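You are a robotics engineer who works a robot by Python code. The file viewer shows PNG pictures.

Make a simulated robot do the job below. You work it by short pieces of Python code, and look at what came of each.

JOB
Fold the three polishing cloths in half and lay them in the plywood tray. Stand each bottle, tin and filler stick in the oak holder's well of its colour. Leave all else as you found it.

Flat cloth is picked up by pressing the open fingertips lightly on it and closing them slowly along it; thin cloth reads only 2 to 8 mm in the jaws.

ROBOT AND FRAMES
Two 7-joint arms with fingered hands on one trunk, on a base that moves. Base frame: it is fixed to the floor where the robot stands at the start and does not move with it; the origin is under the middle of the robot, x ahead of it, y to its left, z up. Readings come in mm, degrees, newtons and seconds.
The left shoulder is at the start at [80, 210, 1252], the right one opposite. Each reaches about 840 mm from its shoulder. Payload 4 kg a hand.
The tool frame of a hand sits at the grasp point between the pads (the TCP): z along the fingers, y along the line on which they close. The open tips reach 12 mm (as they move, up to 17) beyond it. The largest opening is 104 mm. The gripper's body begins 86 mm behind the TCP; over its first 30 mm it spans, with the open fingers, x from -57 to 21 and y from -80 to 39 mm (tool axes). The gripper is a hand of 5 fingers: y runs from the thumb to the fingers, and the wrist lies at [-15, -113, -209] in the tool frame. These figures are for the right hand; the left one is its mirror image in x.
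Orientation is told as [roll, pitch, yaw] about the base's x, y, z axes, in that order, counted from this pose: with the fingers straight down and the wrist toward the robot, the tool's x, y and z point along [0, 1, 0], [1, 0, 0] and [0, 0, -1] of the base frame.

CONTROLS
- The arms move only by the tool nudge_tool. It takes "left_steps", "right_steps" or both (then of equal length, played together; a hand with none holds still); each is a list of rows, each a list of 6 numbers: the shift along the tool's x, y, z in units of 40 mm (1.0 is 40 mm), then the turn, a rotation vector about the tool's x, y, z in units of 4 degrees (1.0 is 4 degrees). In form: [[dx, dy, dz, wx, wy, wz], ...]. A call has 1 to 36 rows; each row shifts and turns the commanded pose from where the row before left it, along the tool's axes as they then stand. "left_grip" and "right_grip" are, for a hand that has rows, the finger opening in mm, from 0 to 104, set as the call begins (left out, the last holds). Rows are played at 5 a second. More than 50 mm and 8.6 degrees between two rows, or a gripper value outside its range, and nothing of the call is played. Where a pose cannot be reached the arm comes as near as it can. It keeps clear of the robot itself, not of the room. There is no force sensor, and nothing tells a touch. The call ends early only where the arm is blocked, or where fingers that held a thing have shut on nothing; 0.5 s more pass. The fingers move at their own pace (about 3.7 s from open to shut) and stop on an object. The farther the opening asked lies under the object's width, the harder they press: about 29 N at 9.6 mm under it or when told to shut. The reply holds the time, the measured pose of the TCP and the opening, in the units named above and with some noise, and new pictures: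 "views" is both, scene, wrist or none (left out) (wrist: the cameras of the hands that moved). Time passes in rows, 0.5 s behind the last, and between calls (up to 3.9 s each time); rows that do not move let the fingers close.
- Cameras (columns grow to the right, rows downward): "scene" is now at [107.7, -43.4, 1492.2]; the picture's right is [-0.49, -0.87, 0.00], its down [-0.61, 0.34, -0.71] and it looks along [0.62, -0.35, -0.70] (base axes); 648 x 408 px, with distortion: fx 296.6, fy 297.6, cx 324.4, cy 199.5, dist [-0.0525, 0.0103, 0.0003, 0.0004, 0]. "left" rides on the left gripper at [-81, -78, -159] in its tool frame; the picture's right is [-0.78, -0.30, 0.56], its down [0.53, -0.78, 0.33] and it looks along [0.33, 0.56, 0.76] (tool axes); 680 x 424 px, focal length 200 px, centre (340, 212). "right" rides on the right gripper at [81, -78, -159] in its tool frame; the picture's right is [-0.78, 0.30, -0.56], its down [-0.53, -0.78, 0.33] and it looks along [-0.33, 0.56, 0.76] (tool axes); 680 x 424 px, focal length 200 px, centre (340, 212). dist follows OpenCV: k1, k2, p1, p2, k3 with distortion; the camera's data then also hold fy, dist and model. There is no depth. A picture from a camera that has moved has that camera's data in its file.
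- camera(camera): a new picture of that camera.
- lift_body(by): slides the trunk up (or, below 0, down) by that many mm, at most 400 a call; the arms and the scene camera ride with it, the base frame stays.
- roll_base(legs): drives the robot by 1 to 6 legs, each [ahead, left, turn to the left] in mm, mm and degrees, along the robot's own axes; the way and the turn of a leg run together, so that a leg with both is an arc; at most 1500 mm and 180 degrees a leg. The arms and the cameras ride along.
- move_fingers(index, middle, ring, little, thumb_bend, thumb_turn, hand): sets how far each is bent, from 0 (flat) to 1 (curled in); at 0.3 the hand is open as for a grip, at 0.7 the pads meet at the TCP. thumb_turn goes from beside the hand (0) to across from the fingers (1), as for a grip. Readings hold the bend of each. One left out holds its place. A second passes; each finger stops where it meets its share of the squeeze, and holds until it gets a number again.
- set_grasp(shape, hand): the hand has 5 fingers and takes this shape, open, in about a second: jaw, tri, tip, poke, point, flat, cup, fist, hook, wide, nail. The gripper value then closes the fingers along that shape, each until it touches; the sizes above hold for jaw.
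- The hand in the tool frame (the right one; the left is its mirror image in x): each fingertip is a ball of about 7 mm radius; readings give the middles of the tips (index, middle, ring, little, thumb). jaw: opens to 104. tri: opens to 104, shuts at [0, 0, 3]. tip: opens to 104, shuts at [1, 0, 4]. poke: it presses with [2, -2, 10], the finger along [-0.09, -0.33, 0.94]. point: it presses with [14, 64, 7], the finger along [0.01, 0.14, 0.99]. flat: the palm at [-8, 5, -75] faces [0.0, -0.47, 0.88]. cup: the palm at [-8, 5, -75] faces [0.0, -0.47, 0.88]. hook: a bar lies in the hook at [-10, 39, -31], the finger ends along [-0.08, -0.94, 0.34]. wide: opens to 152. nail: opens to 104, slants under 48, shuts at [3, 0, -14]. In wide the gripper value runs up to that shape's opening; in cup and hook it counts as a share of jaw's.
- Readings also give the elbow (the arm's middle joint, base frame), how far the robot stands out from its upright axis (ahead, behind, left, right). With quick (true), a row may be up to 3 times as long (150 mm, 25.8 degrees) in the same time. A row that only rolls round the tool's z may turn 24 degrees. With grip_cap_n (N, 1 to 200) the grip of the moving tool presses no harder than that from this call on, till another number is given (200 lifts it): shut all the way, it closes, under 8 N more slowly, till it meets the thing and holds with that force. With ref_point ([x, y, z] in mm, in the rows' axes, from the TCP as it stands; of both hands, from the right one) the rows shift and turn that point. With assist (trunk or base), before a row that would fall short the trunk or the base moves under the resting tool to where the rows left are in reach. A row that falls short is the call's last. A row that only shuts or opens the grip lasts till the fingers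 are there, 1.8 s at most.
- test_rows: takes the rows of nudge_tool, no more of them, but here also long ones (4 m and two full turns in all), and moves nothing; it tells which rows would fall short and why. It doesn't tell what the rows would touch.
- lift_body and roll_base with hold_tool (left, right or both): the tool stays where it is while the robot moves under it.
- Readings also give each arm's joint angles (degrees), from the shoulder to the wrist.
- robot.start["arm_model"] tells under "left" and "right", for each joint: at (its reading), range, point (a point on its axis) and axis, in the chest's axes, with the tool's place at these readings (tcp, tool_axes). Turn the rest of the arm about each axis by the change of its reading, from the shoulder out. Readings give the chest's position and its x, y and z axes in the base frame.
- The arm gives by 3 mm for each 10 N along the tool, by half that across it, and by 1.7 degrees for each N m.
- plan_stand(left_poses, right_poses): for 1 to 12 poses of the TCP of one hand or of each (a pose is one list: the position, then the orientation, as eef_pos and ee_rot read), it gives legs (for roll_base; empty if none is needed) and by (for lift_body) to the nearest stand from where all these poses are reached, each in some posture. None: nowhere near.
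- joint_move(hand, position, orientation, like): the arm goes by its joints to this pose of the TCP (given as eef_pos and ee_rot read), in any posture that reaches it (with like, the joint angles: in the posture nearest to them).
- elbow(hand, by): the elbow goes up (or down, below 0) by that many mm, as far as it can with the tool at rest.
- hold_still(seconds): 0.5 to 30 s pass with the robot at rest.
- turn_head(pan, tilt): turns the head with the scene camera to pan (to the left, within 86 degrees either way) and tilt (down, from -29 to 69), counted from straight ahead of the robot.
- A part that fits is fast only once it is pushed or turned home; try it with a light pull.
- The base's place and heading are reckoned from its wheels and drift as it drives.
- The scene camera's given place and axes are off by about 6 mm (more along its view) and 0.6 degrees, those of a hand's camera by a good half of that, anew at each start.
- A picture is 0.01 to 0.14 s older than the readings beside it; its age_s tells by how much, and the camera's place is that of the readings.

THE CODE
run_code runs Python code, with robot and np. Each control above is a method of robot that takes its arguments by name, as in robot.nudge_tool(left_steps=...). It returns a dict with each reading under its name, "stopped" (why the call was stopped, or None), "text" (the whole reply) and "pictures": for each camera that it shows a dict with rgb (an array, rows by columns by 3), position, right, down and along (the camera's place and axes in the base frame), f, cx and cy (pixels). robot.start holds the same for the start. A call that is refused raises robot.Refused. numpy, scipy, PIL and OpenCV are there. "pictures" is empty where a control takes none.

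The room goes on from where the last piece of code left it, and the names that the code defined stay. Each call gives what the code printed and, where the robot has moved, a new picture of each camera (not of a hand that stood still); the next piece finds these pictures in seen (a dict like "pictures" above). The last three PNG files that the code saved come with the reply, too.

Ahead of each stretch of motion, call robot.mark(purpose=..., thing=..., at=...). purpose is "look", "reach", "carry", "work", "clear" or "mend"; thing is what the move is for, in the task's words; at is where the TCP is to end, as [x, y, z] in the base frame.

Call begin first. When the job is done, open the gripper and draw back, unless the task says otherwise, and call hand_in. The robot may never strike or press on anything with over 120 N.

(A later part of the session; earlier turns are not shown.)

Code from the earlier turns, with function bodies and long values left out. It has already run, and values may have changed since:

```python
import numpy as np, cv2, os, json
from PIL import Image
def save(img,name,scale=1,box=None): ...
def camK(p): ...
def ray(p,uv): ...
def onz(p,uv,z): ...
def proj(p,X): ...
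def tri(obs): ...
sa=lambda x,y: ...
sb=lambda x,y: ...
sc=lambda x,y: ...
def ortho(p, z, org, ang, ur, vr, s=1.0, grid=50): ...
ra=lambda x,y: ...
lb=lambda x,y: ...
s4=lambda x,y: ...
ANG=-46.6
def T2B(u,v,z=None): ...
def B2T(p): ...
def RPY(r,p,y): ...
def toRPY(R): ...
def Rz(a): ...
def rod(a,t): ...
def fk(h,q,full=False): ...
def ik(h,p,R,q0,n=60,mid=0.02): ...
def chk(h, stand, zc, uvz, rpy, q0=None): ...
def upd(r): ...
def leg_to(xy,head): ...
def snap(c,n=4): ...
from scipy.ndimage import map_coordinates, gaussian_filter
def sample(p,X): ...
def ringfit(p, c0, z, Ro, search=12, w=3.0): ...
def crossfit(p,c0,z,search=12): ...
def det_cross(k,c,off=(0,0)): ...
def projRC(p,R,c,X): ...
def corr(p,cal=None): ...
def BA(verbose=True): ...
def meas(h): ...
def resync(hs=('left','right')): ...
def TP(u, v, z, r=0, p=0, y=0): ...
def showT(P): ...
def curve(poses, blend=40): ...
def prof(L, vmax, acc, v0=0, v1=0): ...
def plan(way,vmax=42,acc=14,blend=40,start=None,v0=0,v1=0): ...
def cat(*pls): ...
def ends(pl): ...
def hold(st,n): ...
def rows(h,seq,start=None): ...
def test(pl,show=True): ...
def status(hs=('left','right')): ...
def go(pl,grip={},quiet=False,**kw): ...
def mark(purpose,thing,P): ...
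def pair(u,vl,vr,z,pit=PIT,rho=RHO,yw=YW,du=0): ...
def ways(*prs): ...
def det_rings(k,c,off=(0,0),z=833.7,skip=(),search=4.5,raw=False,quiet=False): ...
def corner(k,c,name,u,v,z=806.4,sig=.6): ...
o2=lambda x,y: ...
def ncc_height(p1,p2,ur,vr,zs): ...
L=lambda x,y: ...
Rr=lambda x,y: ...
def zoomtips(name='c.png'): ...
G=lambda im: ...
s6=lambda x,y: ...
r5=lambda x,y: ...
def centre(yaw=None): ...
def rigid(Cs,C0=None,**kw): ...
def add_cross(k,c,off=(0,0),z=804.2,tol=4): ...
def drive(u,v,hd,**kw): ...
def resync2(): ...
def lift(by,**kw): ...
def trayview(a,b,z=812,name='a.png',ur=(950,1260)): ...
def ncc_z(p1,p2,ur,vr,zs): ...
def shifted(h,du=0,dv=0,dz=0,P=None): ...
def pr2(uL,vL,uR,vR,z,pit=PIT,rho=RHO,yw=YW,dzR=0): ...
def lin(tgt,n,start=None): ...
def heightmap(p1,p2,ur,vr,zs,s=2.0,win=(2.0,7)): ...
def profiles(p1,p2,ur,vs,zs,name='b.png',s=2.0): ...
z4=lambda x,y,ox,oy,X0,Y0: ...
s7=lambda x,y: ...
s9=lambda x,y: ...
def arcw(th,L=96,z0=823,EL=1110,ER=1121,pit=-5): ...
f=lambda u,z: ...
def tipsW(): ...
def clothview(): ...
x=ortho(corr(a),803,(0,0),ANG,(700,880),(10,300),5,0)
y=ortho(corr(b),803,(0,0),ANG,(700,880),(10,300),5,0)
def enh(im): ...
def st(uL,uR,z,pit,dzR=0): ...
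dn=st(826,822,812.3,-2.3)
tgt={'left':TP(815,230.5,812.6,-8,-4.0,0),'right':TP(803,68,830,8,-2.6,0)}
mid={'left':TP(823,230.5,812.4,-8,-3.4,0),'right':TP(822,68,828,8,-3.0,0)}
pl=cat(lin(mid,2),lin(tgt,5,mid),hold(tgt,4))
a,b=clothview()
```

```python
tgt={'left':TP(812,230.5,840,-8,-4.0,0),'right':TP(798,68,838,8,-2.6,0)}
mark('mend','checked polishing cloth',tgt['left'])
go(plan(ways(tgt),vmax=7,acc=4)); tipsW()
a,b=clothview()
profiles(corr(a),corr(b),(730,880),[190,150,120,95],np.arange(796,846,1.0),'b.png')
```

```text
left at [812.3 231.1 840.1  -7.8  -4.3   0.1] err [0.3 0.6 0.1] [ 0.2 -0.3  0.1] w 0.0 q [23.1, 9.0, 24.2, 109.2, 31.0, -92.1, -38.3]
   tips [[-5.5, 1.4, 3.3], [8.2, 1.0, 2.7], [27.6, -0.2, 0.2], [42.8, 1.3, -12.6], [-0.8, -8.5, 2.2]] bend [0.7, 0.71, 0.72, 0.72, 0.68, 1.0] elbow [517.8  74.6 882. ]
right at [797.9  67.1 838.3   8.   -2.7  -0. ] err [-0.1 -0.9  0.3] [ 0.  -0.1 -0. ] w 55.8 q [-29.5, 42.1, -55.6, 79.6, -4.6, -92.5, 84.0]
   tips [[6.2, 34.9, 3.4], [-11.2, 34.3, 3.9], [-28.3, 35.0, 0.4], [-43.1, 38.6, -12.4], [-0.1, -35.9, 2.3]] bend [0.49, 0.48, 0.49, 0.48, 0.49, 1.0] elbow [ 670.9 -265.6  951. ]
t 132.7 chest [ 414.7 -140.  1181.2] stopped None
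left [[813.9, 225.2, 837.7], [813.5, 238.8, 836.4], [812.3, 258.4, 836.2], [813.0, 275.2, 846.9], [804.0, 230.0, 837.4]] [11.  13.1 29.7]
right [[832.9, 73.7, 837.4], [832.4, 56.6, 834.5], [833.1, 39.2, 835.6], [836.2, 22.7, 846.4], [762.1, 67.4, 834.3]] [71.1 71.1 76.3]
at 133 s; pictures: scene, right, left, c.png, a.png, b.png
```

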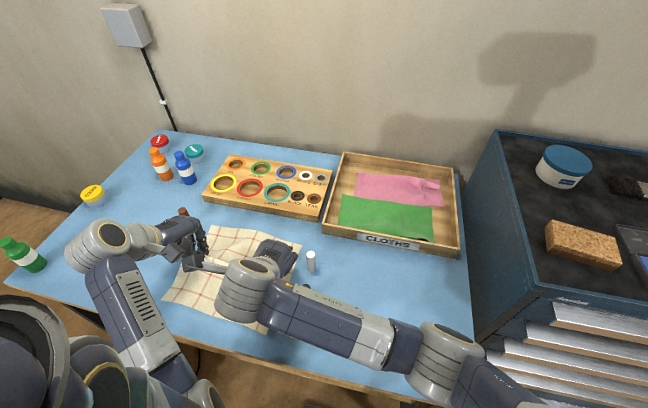

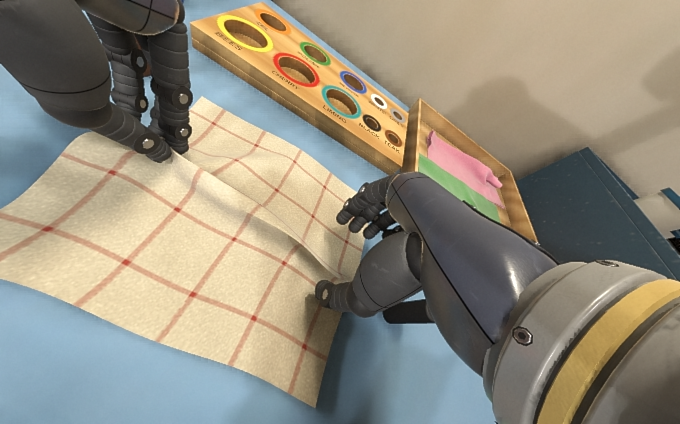

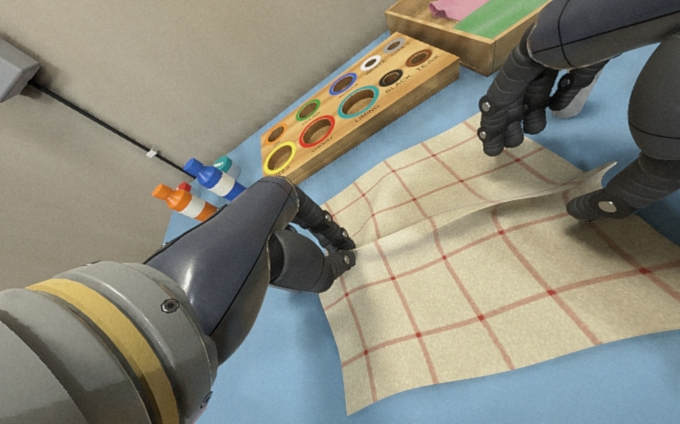

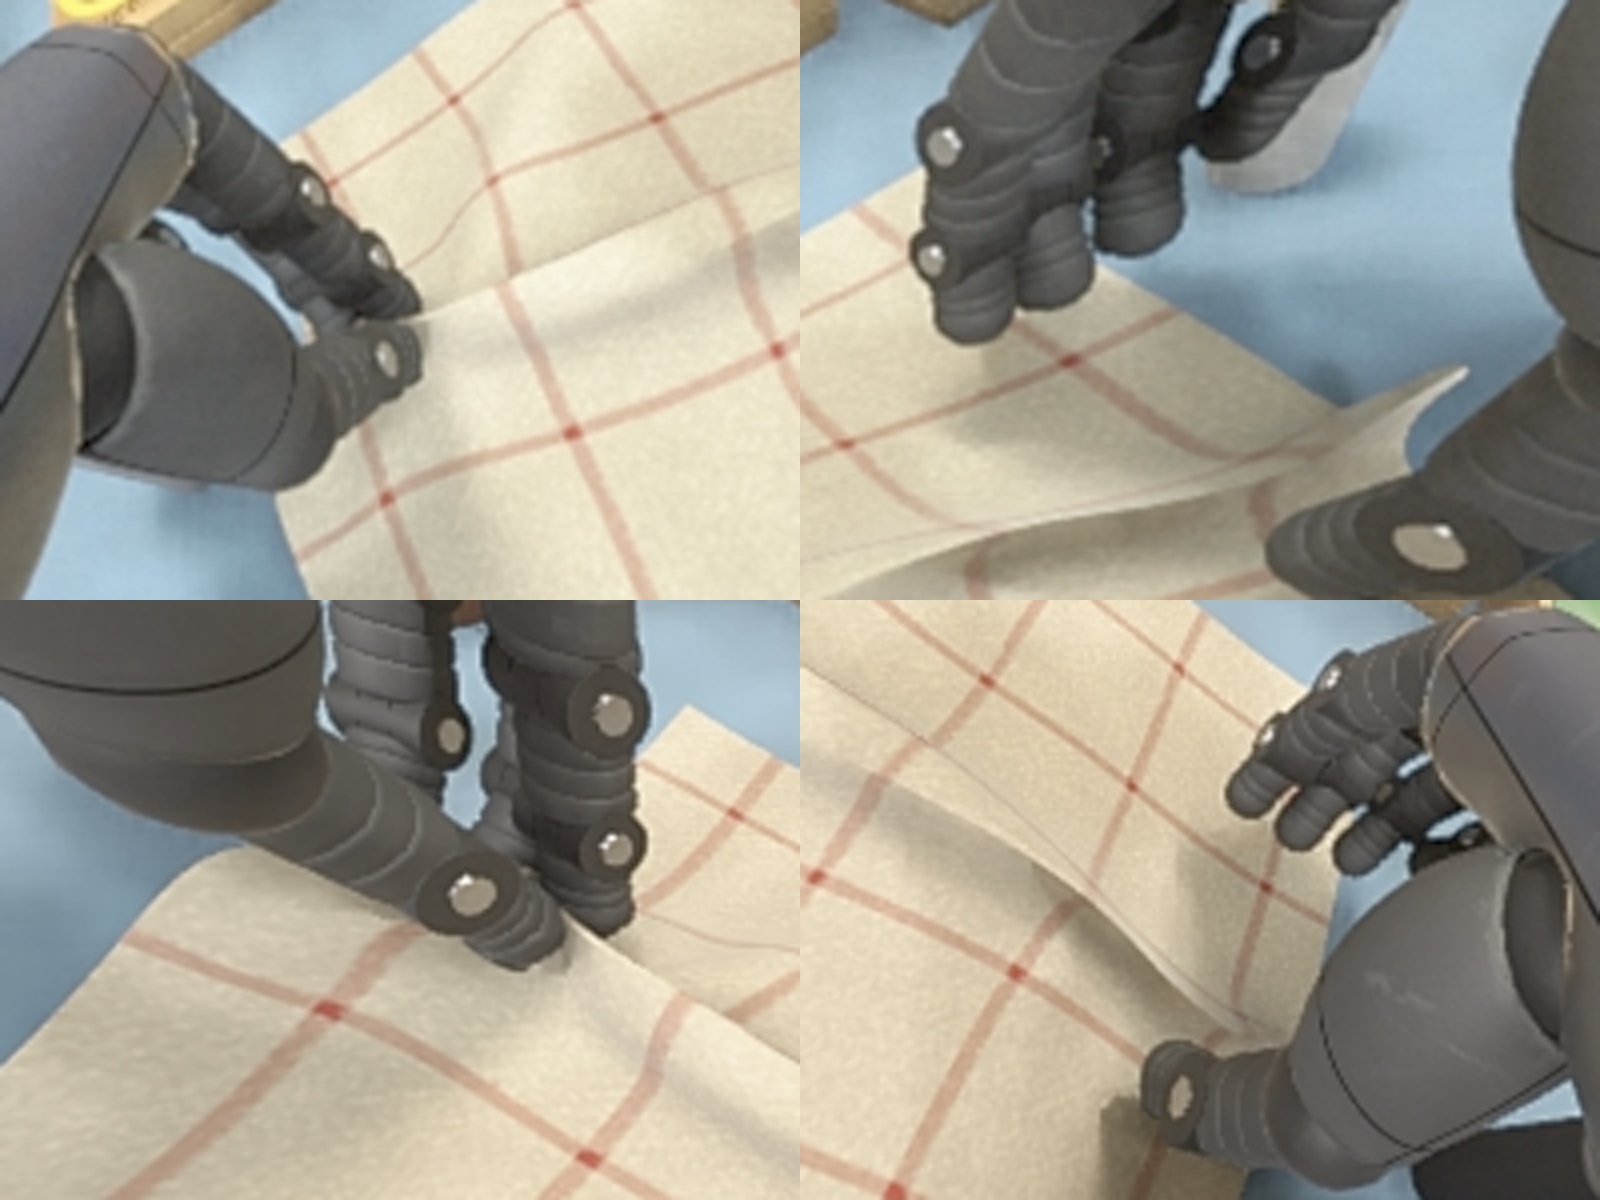

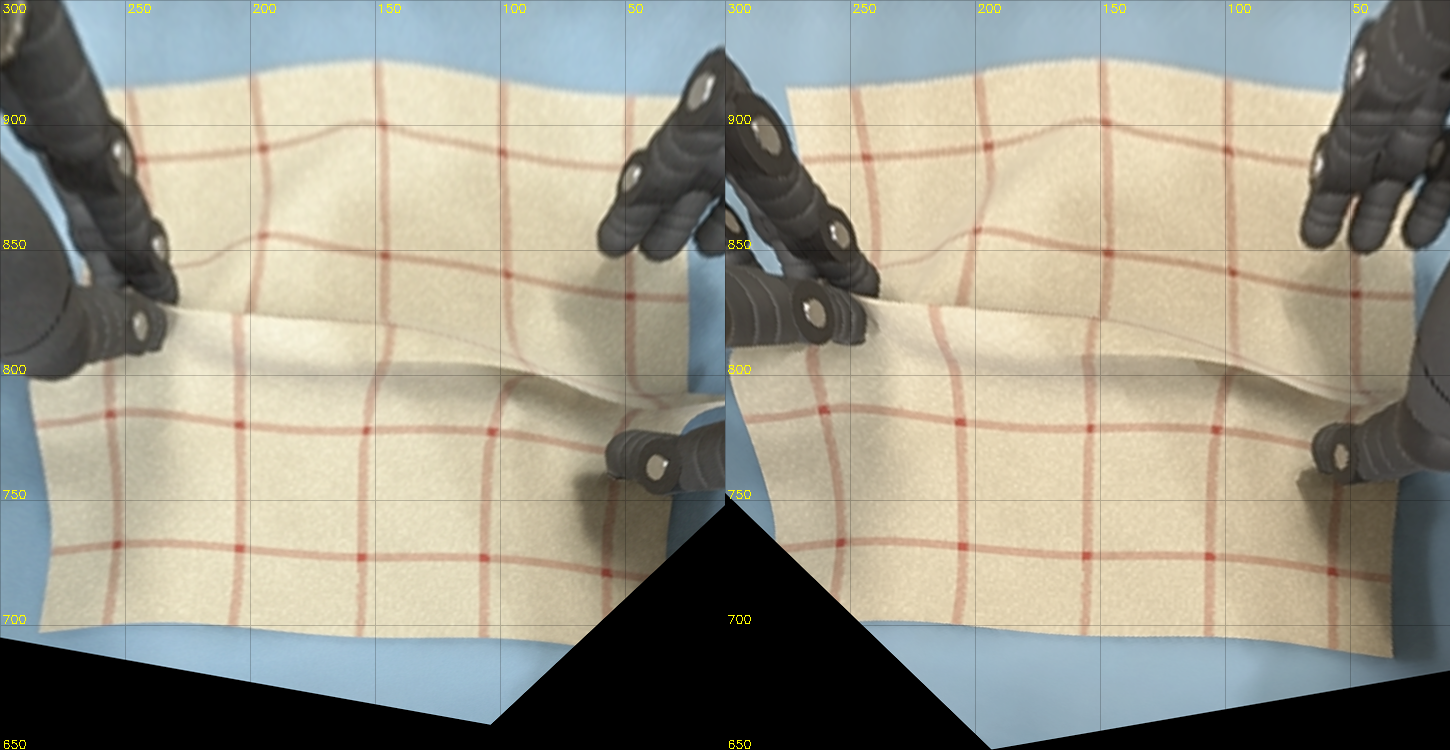

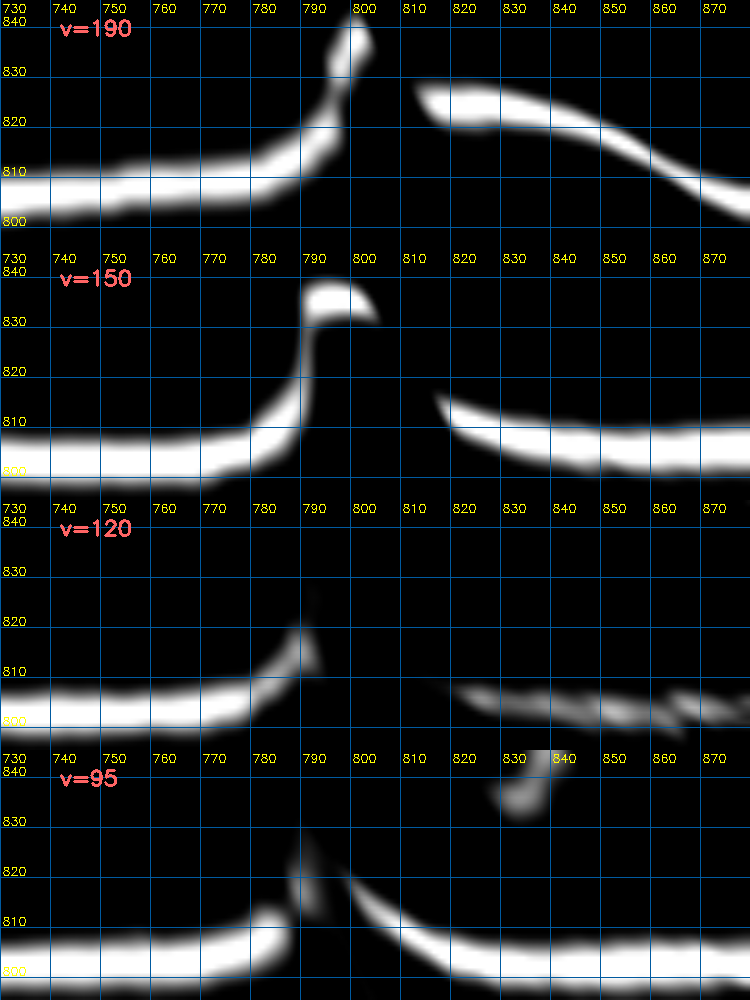

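```python
A,Bc=corr(a),corr(b)
for ua,ub in[((565,183.75),(340,275.5)),((450+(965-800)/4,70+524/4),(230+(1090-800)/4,170+(884-600)/4))]:
    X=tri([(A,ua),(Bc,ub)]); print(X if not isinstance(X,tuple) else (B2T(X[0]),X[1:]), B2T(X) if not isinstance(X,tuple) else '')
```

```text
(array([788.5,  46.3, 810.4]), ([0.1, 0.1],)) 
(array([798.1,  98.6, 822.3]), ([0.2, 0.2],))
at 133 s; pictures: none, as the robot has not moved
```

```python
d1={'right':TP(799,68,812.8,8,-1.6,0)}; d2={'right':TP(785,68,813.4,8,-3.5,0)}
mark('mend','checked polishing cloth',d2['right'])
go(plan(ways(d1),vmax=10,acc=6)); tipsW()
go(cat(lin(d2,6),hold(d2,5)),{'right':1}); tipsW()
a,b=clothview()
```

```text
right at [798.7  67.3 813.5   8.2  -1.5   0. ] err [-0.3 -0.7  0.7] [0.2 0.1 0. ] w 56.1 q [-29.3, 40.3, -55.6, 76.9, -4.9, -88.8, 84.7]
   tips [[6.2, 34.9, 3.4], [-11.2, 34.3, 3.9], [-28.3, 35.0, 0.4], [-43.1, 38.6, -12.4], [-0.1, -35.9, 2.3]] bend [0.49, 0.48, 0.49, 0.48, 0.49, 1.0] elbow [ 664.7 -270.8  945. ]
t 133.9 chest [ 414.6 -140.1 1181.2] stopped None
left [[813.5, 224.4, 837.7], [813.2, 238.1, 836.4], [812.0, 257.6, 836.2], [812.7, 274.4, 846.9], [803.6, 229.2, 837.4]] [11.  13.1 29.7]
right [[833.7, 73.9, 811.9], [833.2, 56.8, 808.9], [833.8, 39.3, 810.0], [837.2, 22.9, 820.6], [762.9, 67.5, 810.3]] [71.1 71.1 76.3]
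right at [784.9  68.  815.4   8.2  -3.7   0. ] err [-0.1  0.   2. ] [ 0.2 -0.2  0. ] w 0.0 q [-30.4, 39.0, -57.0, 78.7, -8.0, -90.4, 86.8]
   tips [[6.3, 4.6, 5.3], [-12.4, 4.3, 4.7], [-28.4, 0.1, 0.0], [-42.5, 1.6, -11.6], [0.4, -9.3, 4.4]] bend [0.68, 0.7, 0.72, 0.72, 0.7, 1.0] elbow [ 659.  -269.5  941. ]
t 136.6 chest [ 414.4 -140.2 1181.2] stopped None
left [[813.3, 224.4, 837.7], [812.9, 238.0, 836.4], [811.7, 257.6, 836.2], [812.4, 274.4, 846.9], [803.3, 229.2, 837.4]] [11.  13.1 29.7]
right [[789.7, 75.0, 811.4], [789.6, 56.4, 809.3], [785.2, 39.9, 811.4], [786.1, 24.3, 820.9], [775.8, 69.1, 810.5]] [15.1 18.7 30.6]
at 137 s; pictures: scene, right, c.png, a.png
```

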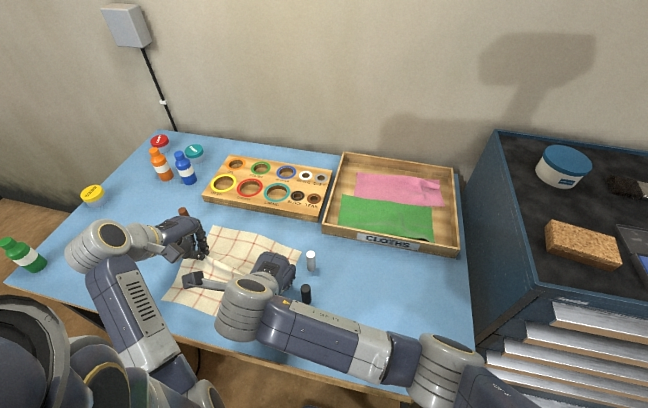

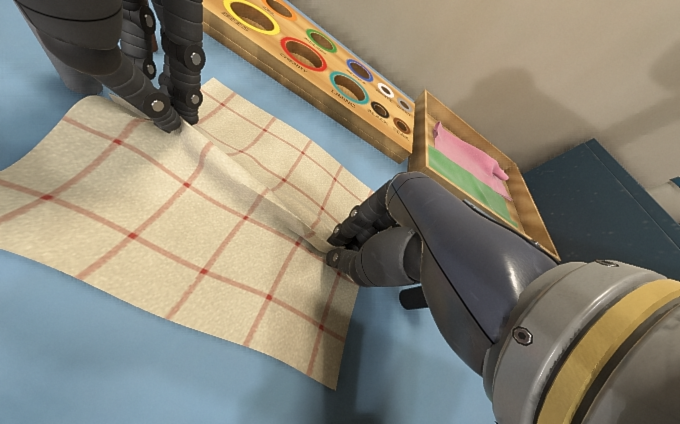

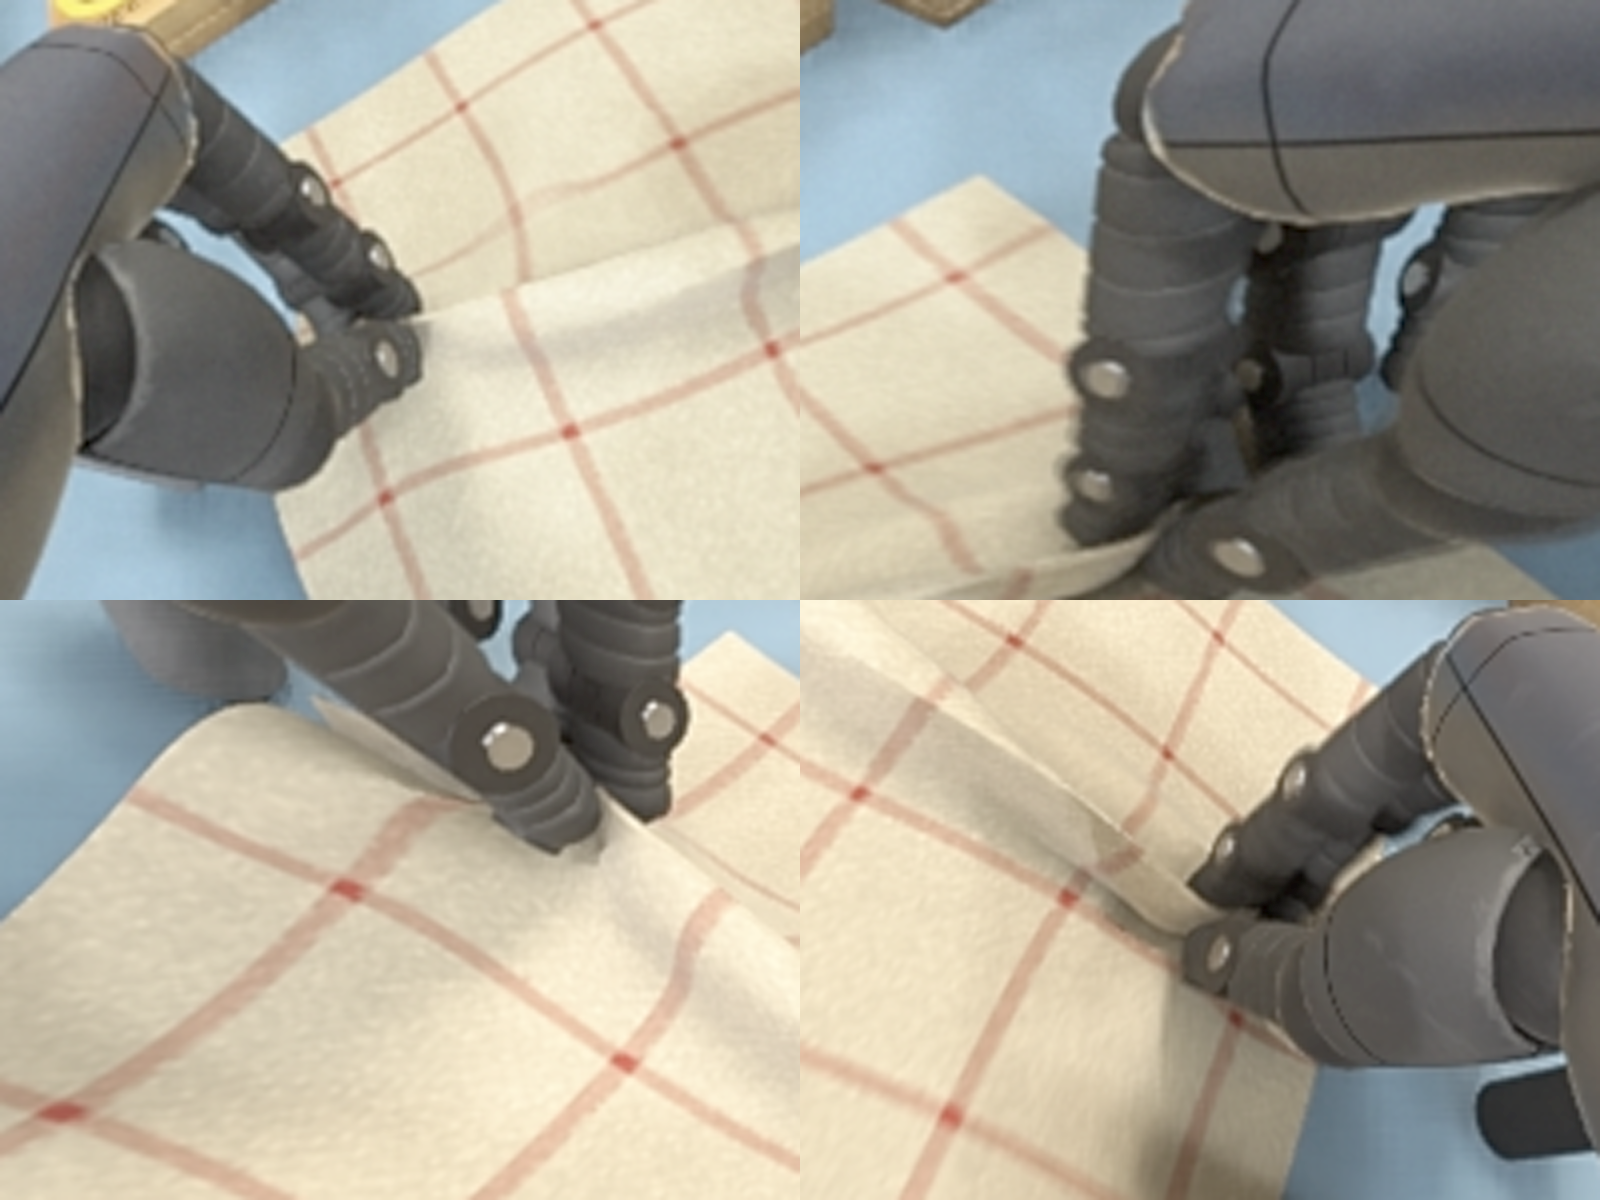

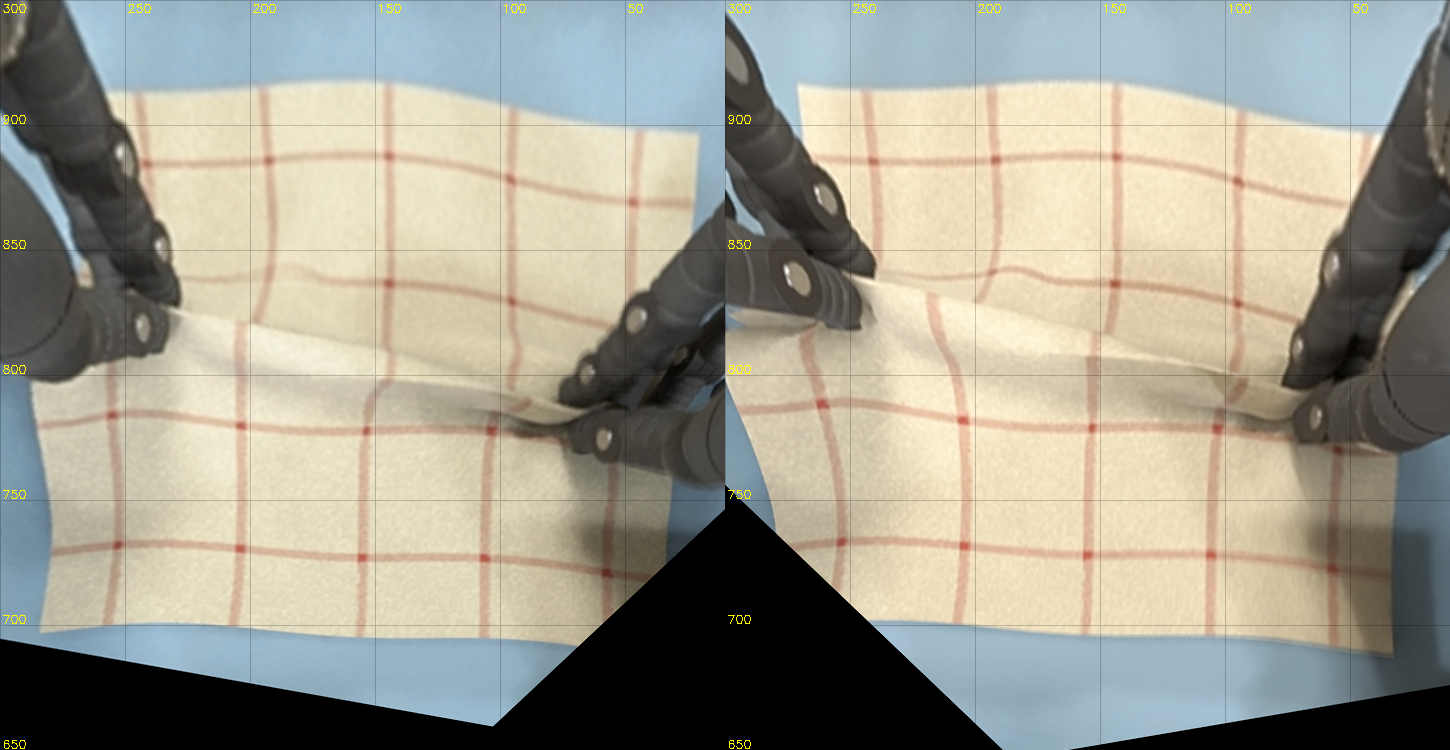

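```python
def st2(u,vc,z,pit=-3.5,sp=164.5,du=0): return {'left':TP(u+du,vc+sp/2,z,-8,pit,0),'right':TP(u-du,vc-sp/2,z,8,pit,0)}
w1={'left':TP(808,231,850,-8,-3.8,0),'right':TP(792,67.5,845,8,-3.6,0)}
top=st2(805,149.5,960)
mark('work','checked polishing cloth (fold in half)',top['left'])
pl=cat(lin(w1,5),plan(ways(top),vmax=13,acc=5,start=w1,v0=6))
if test(pl):
    go(pl); tipsW()
    a,b=snap('left',3),snap('right',3)
```

```text
16 rows: every row is in reach
left at [803.9 231.6 959.8  -7.9  -3.7   0.2] err [-1.1 -0.2 -0.2] [ 0.1 -0.2  0.2] w 0.0 q [38.4, 26.9, 9.2, 117.6, 33.6, -115.3, -23.5]
   tips [[-5.5, 1.4, 3.3], [8.2, 1.0, 2.7], [27.6, -0.2, 0.2], [42.8, 1.3, -12.6], [-0.8, -8.5, 2.2]] bend [0.7, 0.71, 0.72, 0.72, 0.68, 1.0] elbow [580.9 142.9 904. ]
right at [805.1  66.6 960.8   8.1  -3.6  -0.1] err [ 0.1 -0.7  0.8] [ 0.1 -0.1 -0.1] w 0.0 q [-31.8, 55.3, -49.3, 85.8, 2.2, -107.7, 77.6]
   tips [[6.3, 4.6, 5.3], [-11.0, 0.5, 3.9], [-28.4, 0.1, 0.0], [-42.5, 1.6, -11.6], [0.0, -6.3, 3.7]] bend [0.69, 0.71, 0.72, 0.72, 0.7, 1.0] elbow [ 705.4 -232.1  999. ]
t 140.7 chest [ 414.8 -139.7 1180.5] stopped None
left [[805.5, 225.7, 957.4], [805.1, 239.3, 956.1], [803.9, 258.9, 955.8], [804.6, 275.7, 966.5], [795.6, 230.4, 957.2]] [11.  13.1 29.7]
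right [[809.9, 73.5, 956.7], [805.9, 56.2, 955.4], [805.4, 38.4, 956.8], [806.2, 22.8, 966.4], [799.0, 67.1, 956.7]] [12.7 12.9 29.3]
at 141 s; pictures: scene, right, left
```

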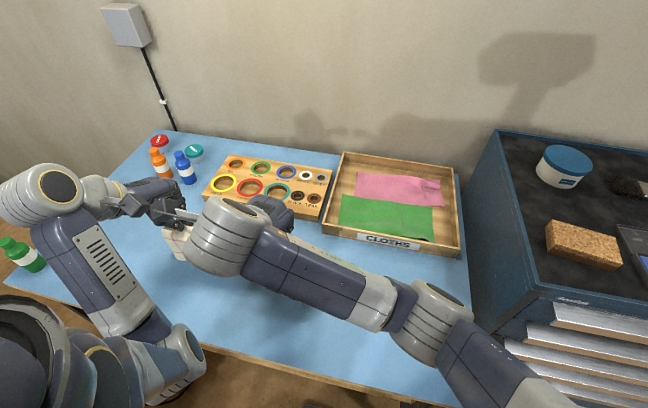

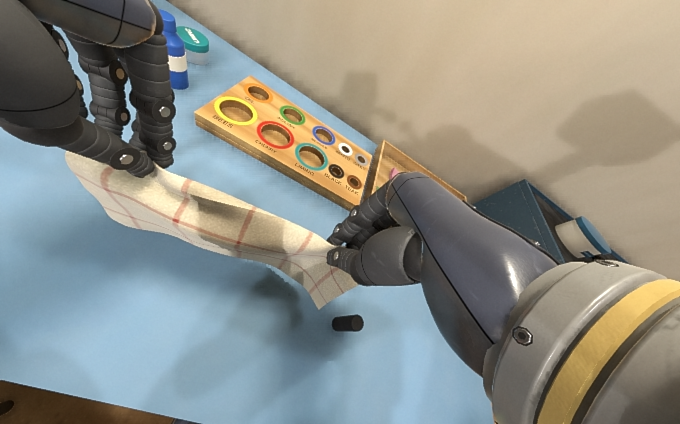

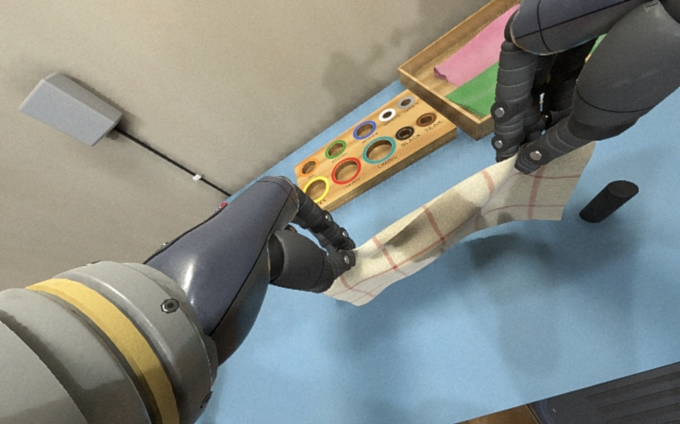

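```python
A,Bc=corr(a),corr(b)
for ua,ub in[((562,219),(317,309)),((360,306),(113,222))]:
    X=tri([(A,ua),(Bc,ub)]); print(B2T(X[0]),X[1:])
over=st2(1003,-175,990)
pl=plan(ways(st2(880,135,1000),st2(975,-20,1005),over),vmax=24,acc=5,blend=90)
lay=plan(ways(st2(1027,-175,945),st2(1087,-175,883),st2(1163,-175,833,pit=-5),st2(1175,-175,834,pit=-5)),vmax=20,acc=6,blend=40,start=over)
ok=test(pl); test(cat({h:v[::2]+[v[-1]] for h,v in pl.items()},lay))
if ok:
    mark('carry','checked polishing cloth',st2(1163,-175,833)['left'])
    go(pl); tipsW()
    a,b=snap('left',3),snap('right',3); p=snap('scene',3); save(p['rgb'],'a.png',3,(280,100,520,280))
```

```text
[769.3  39.2 877.3] ([0.2, 0.2],)
[776.4 272.1 848. ] ([0.2, 0.2],)
22 rows: every row is in reach
27 rows: every row is in reach
left at [1001.6  -93.1  989.5   -7.9   -3.8    0.2] err [-1.4 -0.3 -0.5] [ 0.1 -0.3  0.2] w 0.0 q [-8.3, 47.7, -14.6, 88.7, 2.9, -94.2, 25.0]
   tips [[-5.5, 1.4, 3.3], [8.2, 1.0, 2.7], [27.6, -0.2, 0.2], [42.8, 1.3, -12.6], [-0.8, -8.5, 2.2]] bend [0.7, 0.71, 0.72, 0.72, 0.68, 1.0] elbow [696.1  49.2 965. ]
right at [1002.2 -258.7  989.4    8.2   -3.6   -0.1] err [-0.8 -1.5 -0.6] [ 0.2 -0.1 -0.1] w 0.0 q [18.4, 49.5, -34.3, 94.3, 20.8, -93.2, 28.9]
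   tips [[6.3, 4.6, 5.3], [-11.0, 0.5, 3.9], [-28.4, 0.1, 0.0], [-42.5, 1.6, -11.6], [0.0, -6.3, 3.7]] bend [0.69, 0.71, 0.72, 0.72, 0.7, 1.0] elbow [ 700.9 -424.7  974. ]
t 147.7 chest [ 416.1 -142.  1180.9] stopped None
left [[1003.2, -99.0, 987.1], [1002.9, -85.3, 985.8], [1001.6, -65.7, 985.5], [1002.3, -48.9, 996.2], [993.3, -94.2, 986.9]] [11.  13.1 29.7]
right [[1007.0, -251.7, 985.4], [1003.0, -269.0, 984.0], [1002.5, -286.8, 985.4], [1003.3, -302.4, 994.9], [996.1, -258.2, 985.3]] [12.7 12.9 29.3]
at 148 s; pictures: scene, right, left, a.png
```

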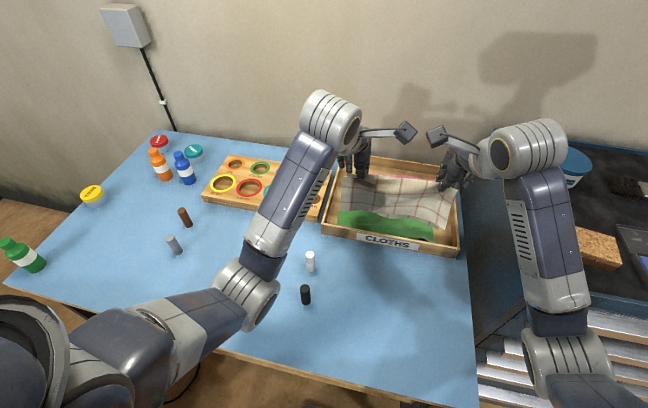

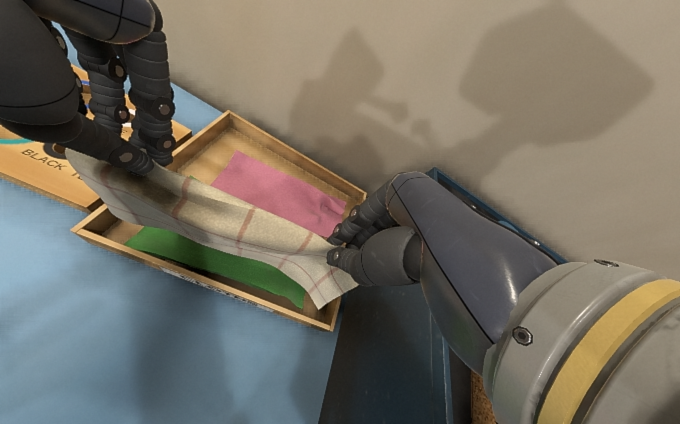

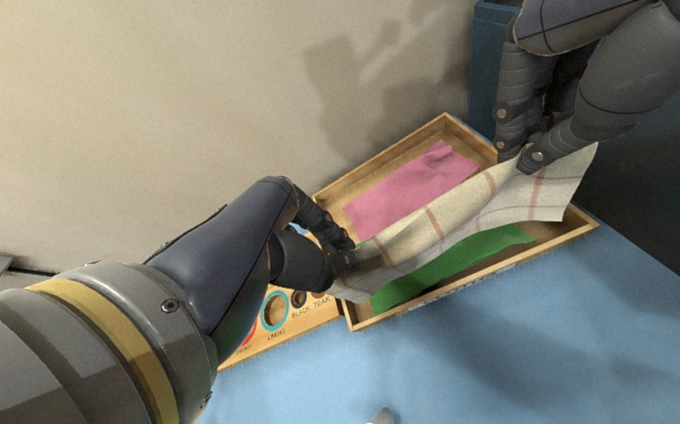

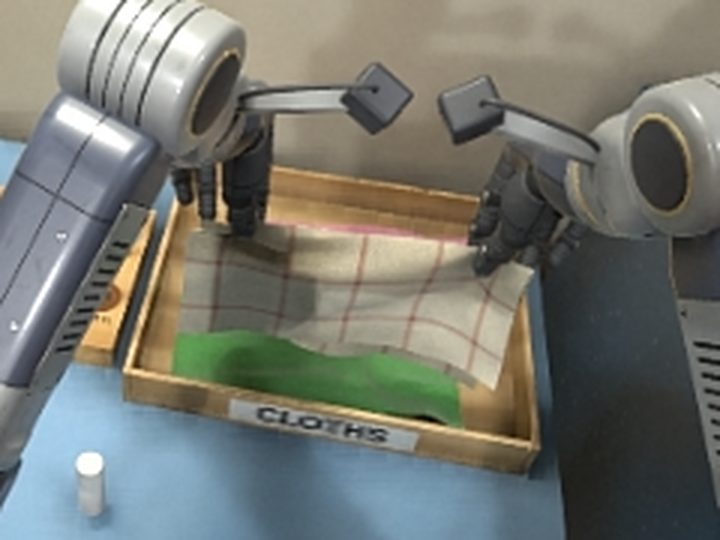

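```python
end=st2(1160,-174,834,pit=-5)
lay=plan(ways(st2(1008,-174,938),st2(1058,-174,920),st2(1118,-174,882),end),vmax=18,acc=5,blend=30)
if test(lay):
    mark('carry','checked polishing cloth',end['left'])
    go(lay); tipsW()
    a,b=zoomtips(); trayview(a,b,820)
```

```text
17 rows: every row is in reach
left at [1159.7  -91.7  834.4   -7.9   -4.9   -0. ] err [-0.3  0.1  0.4] [0.1 0.1 0. ] w 0.0 q [-10.1, 60.2, -12.6, 30.0, 5.4, -47.1, 19.8]
   tips [[-5.5, 1.4, 3.3], [8.2, 1.0, 2.7], [27.6, -0.2, 0.2], [42.8, 1.3, -12.6], [-0.8, -8.5, 2.2]] bend [0.7, 0.71, 0.72, 0.72, 0.68, 1.0] elbow [ 736.1   34.7 1014. ]
right at [1158.7 -257.4  833.8    8.1   -4.8    0.1] err [-1.3 -1.1 -0.2] [0.1 0.2 0.1] w 0.0 q [7.6, 57.5, -34.9, 39.8, 24.0, -49.2, 19.1]
   tips [[6.3, 4.6, 5.3], [-11.0, 0.5, 3.9], [-28.4, 0.1, 0.0], [-42.5, 1.6, -11.6], [0.0, -6.3, 3.7]] bend [0.69, 0.71, 0.72, 0.72, 0.7, 1.0] elbow [ 738.  -388.3 1005. ]
t 151.8 chest [ 417.  -141.9 1179.8] stopped None
left [[1161.3, -97.6, 832.0], [1161.0, -83.9, 830.7], [1159.8, -64.4, 830.4], [1160.4, -47.6, 841.1], [1151.4, -92.8, 831.6]] [11.  13.1 29.7]
right [[1163.6, -250.4, 829.8], [1159.6, -267.7, 828.4], [1159.2, -285.5, 829.8], [1159.9, -301.1, 839.4], [1152.7, -256.9, 829.6]] [12.7 12.9 29.3]
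at 152 s; pictures: scene, right, left, c.png, a.png
```

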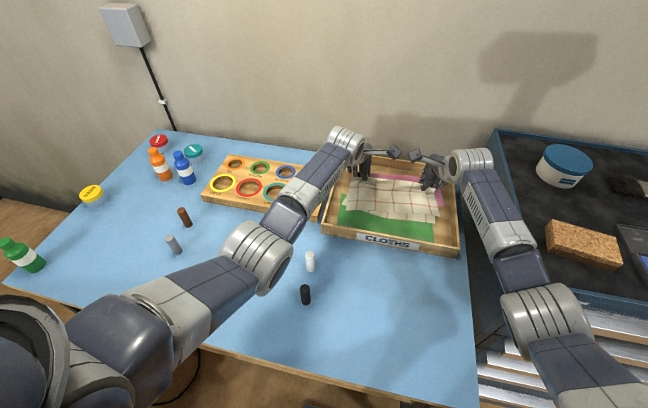

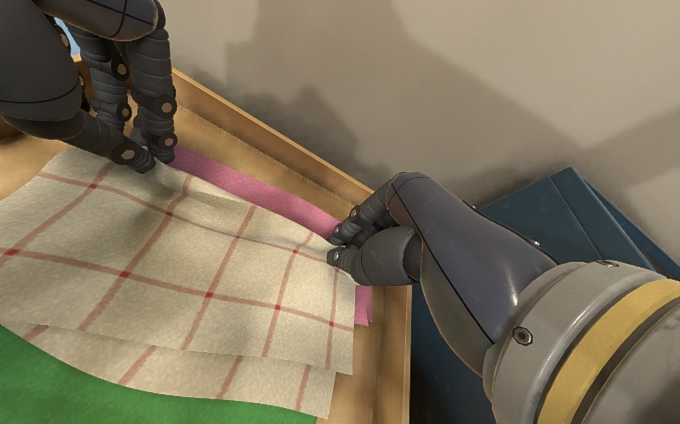

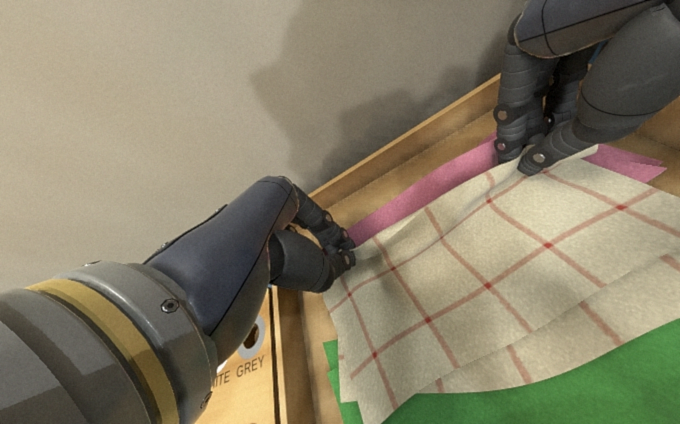

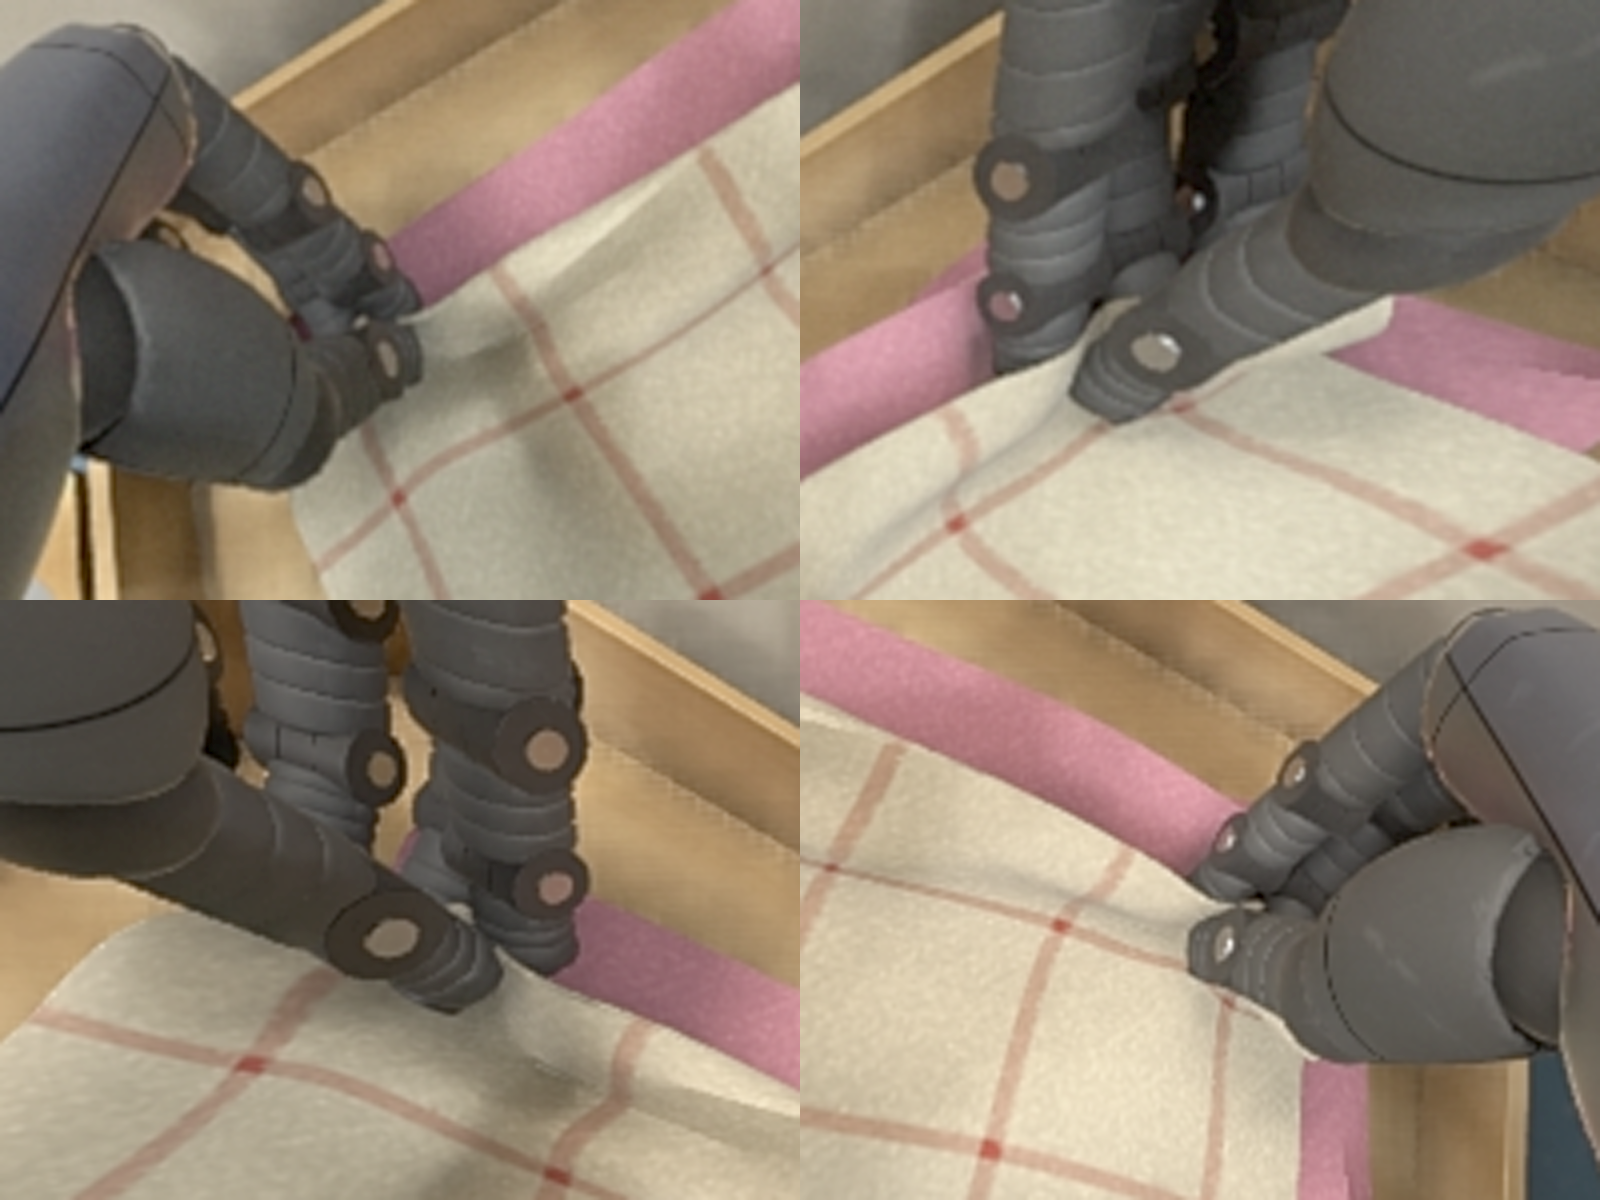

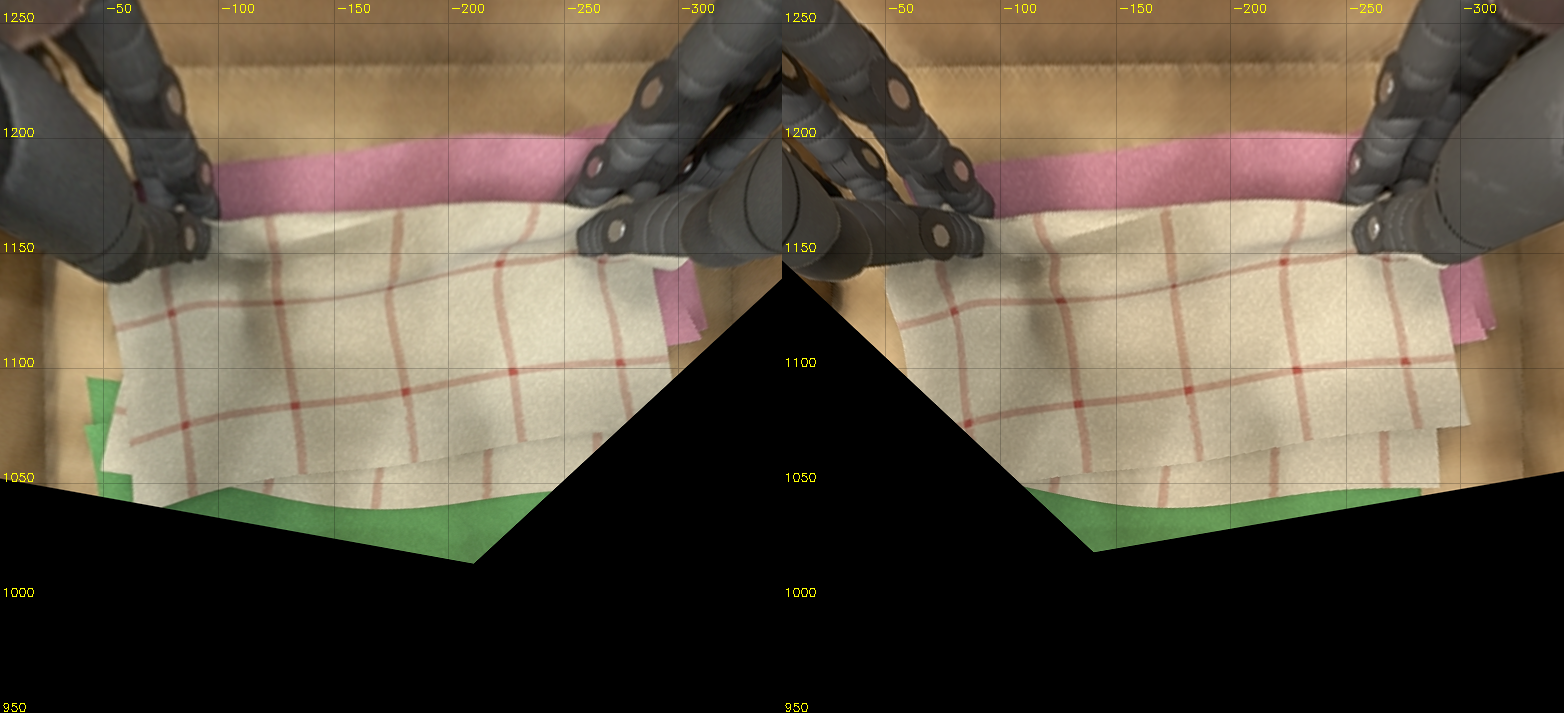

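```python
r1=st2(1173,-174,835,pit=-7); r2=st2(1183,-174,846,pit=-9); r3=st2(1150,-174,905,pit=-6)
pl=cat(lin(r1,4),plan(ways(r2,r3),vmax=20,acc=7,blend=8,start=r1,v0=3))
if test(pl):
    mark('clear','checked polishing cloth',r3['left'])
    go(pl,{'left':26,'right':26})
    a,b=snap('left',4),snap('right',4); trayview(a,b,820); p=snap('scene',4); save(p['rgb'],'b.png',3,(280,100,520,280))
```

```text
11 rows: every row is in reach
left at [1149.2  -92.   905.    -7.8   -6.4    0.1] err [-0.8 -0.3  0. ] [ 0.2 -0.4  0.1] w 26.9 q [-9.2, 59.7, -12.6, 44.3, 4.6, -59.4, 20.4]
   tips [[-5.8, 20.4, 4.2], [10.6, 19.9, 3.7], [28.6, 19.8, -0.1], [42.8, 22.7, -12.4], [-0.2, -20.4, 2.8]] bend [0.6, 0.6, 0.6, 0.6, 0.59, 1.0] elbow [ 735.3   39.6 1012. ]
right at [1149.5 -257.4  905.1    8.4   -6.    -0.2] err [-0.5 -1.1  0.1] [ 0.4 -0.  -0.2] w 27.5 q [10.0, 58.9, -33.7, 51.6, 22.7, -60.3, 21.4]
   tips [[6.0, 20.1, 3.5], [-11.0, 21.2, 3.6], [-26.8, 20.6, 0.2], [-42.6, 23.2, -13.2], [-0.7, -20.4, 3.4]] bend [0.6, 0.6, 0.6, 0.6, 0.59, 1.0] elbow [ 740.5 -398.8 1011. ]
t 154.4 chest [ 416.9 -141.9 1179.8] stopped None
at 154 s; pictures: scene, right, left, a.png, b.png
```

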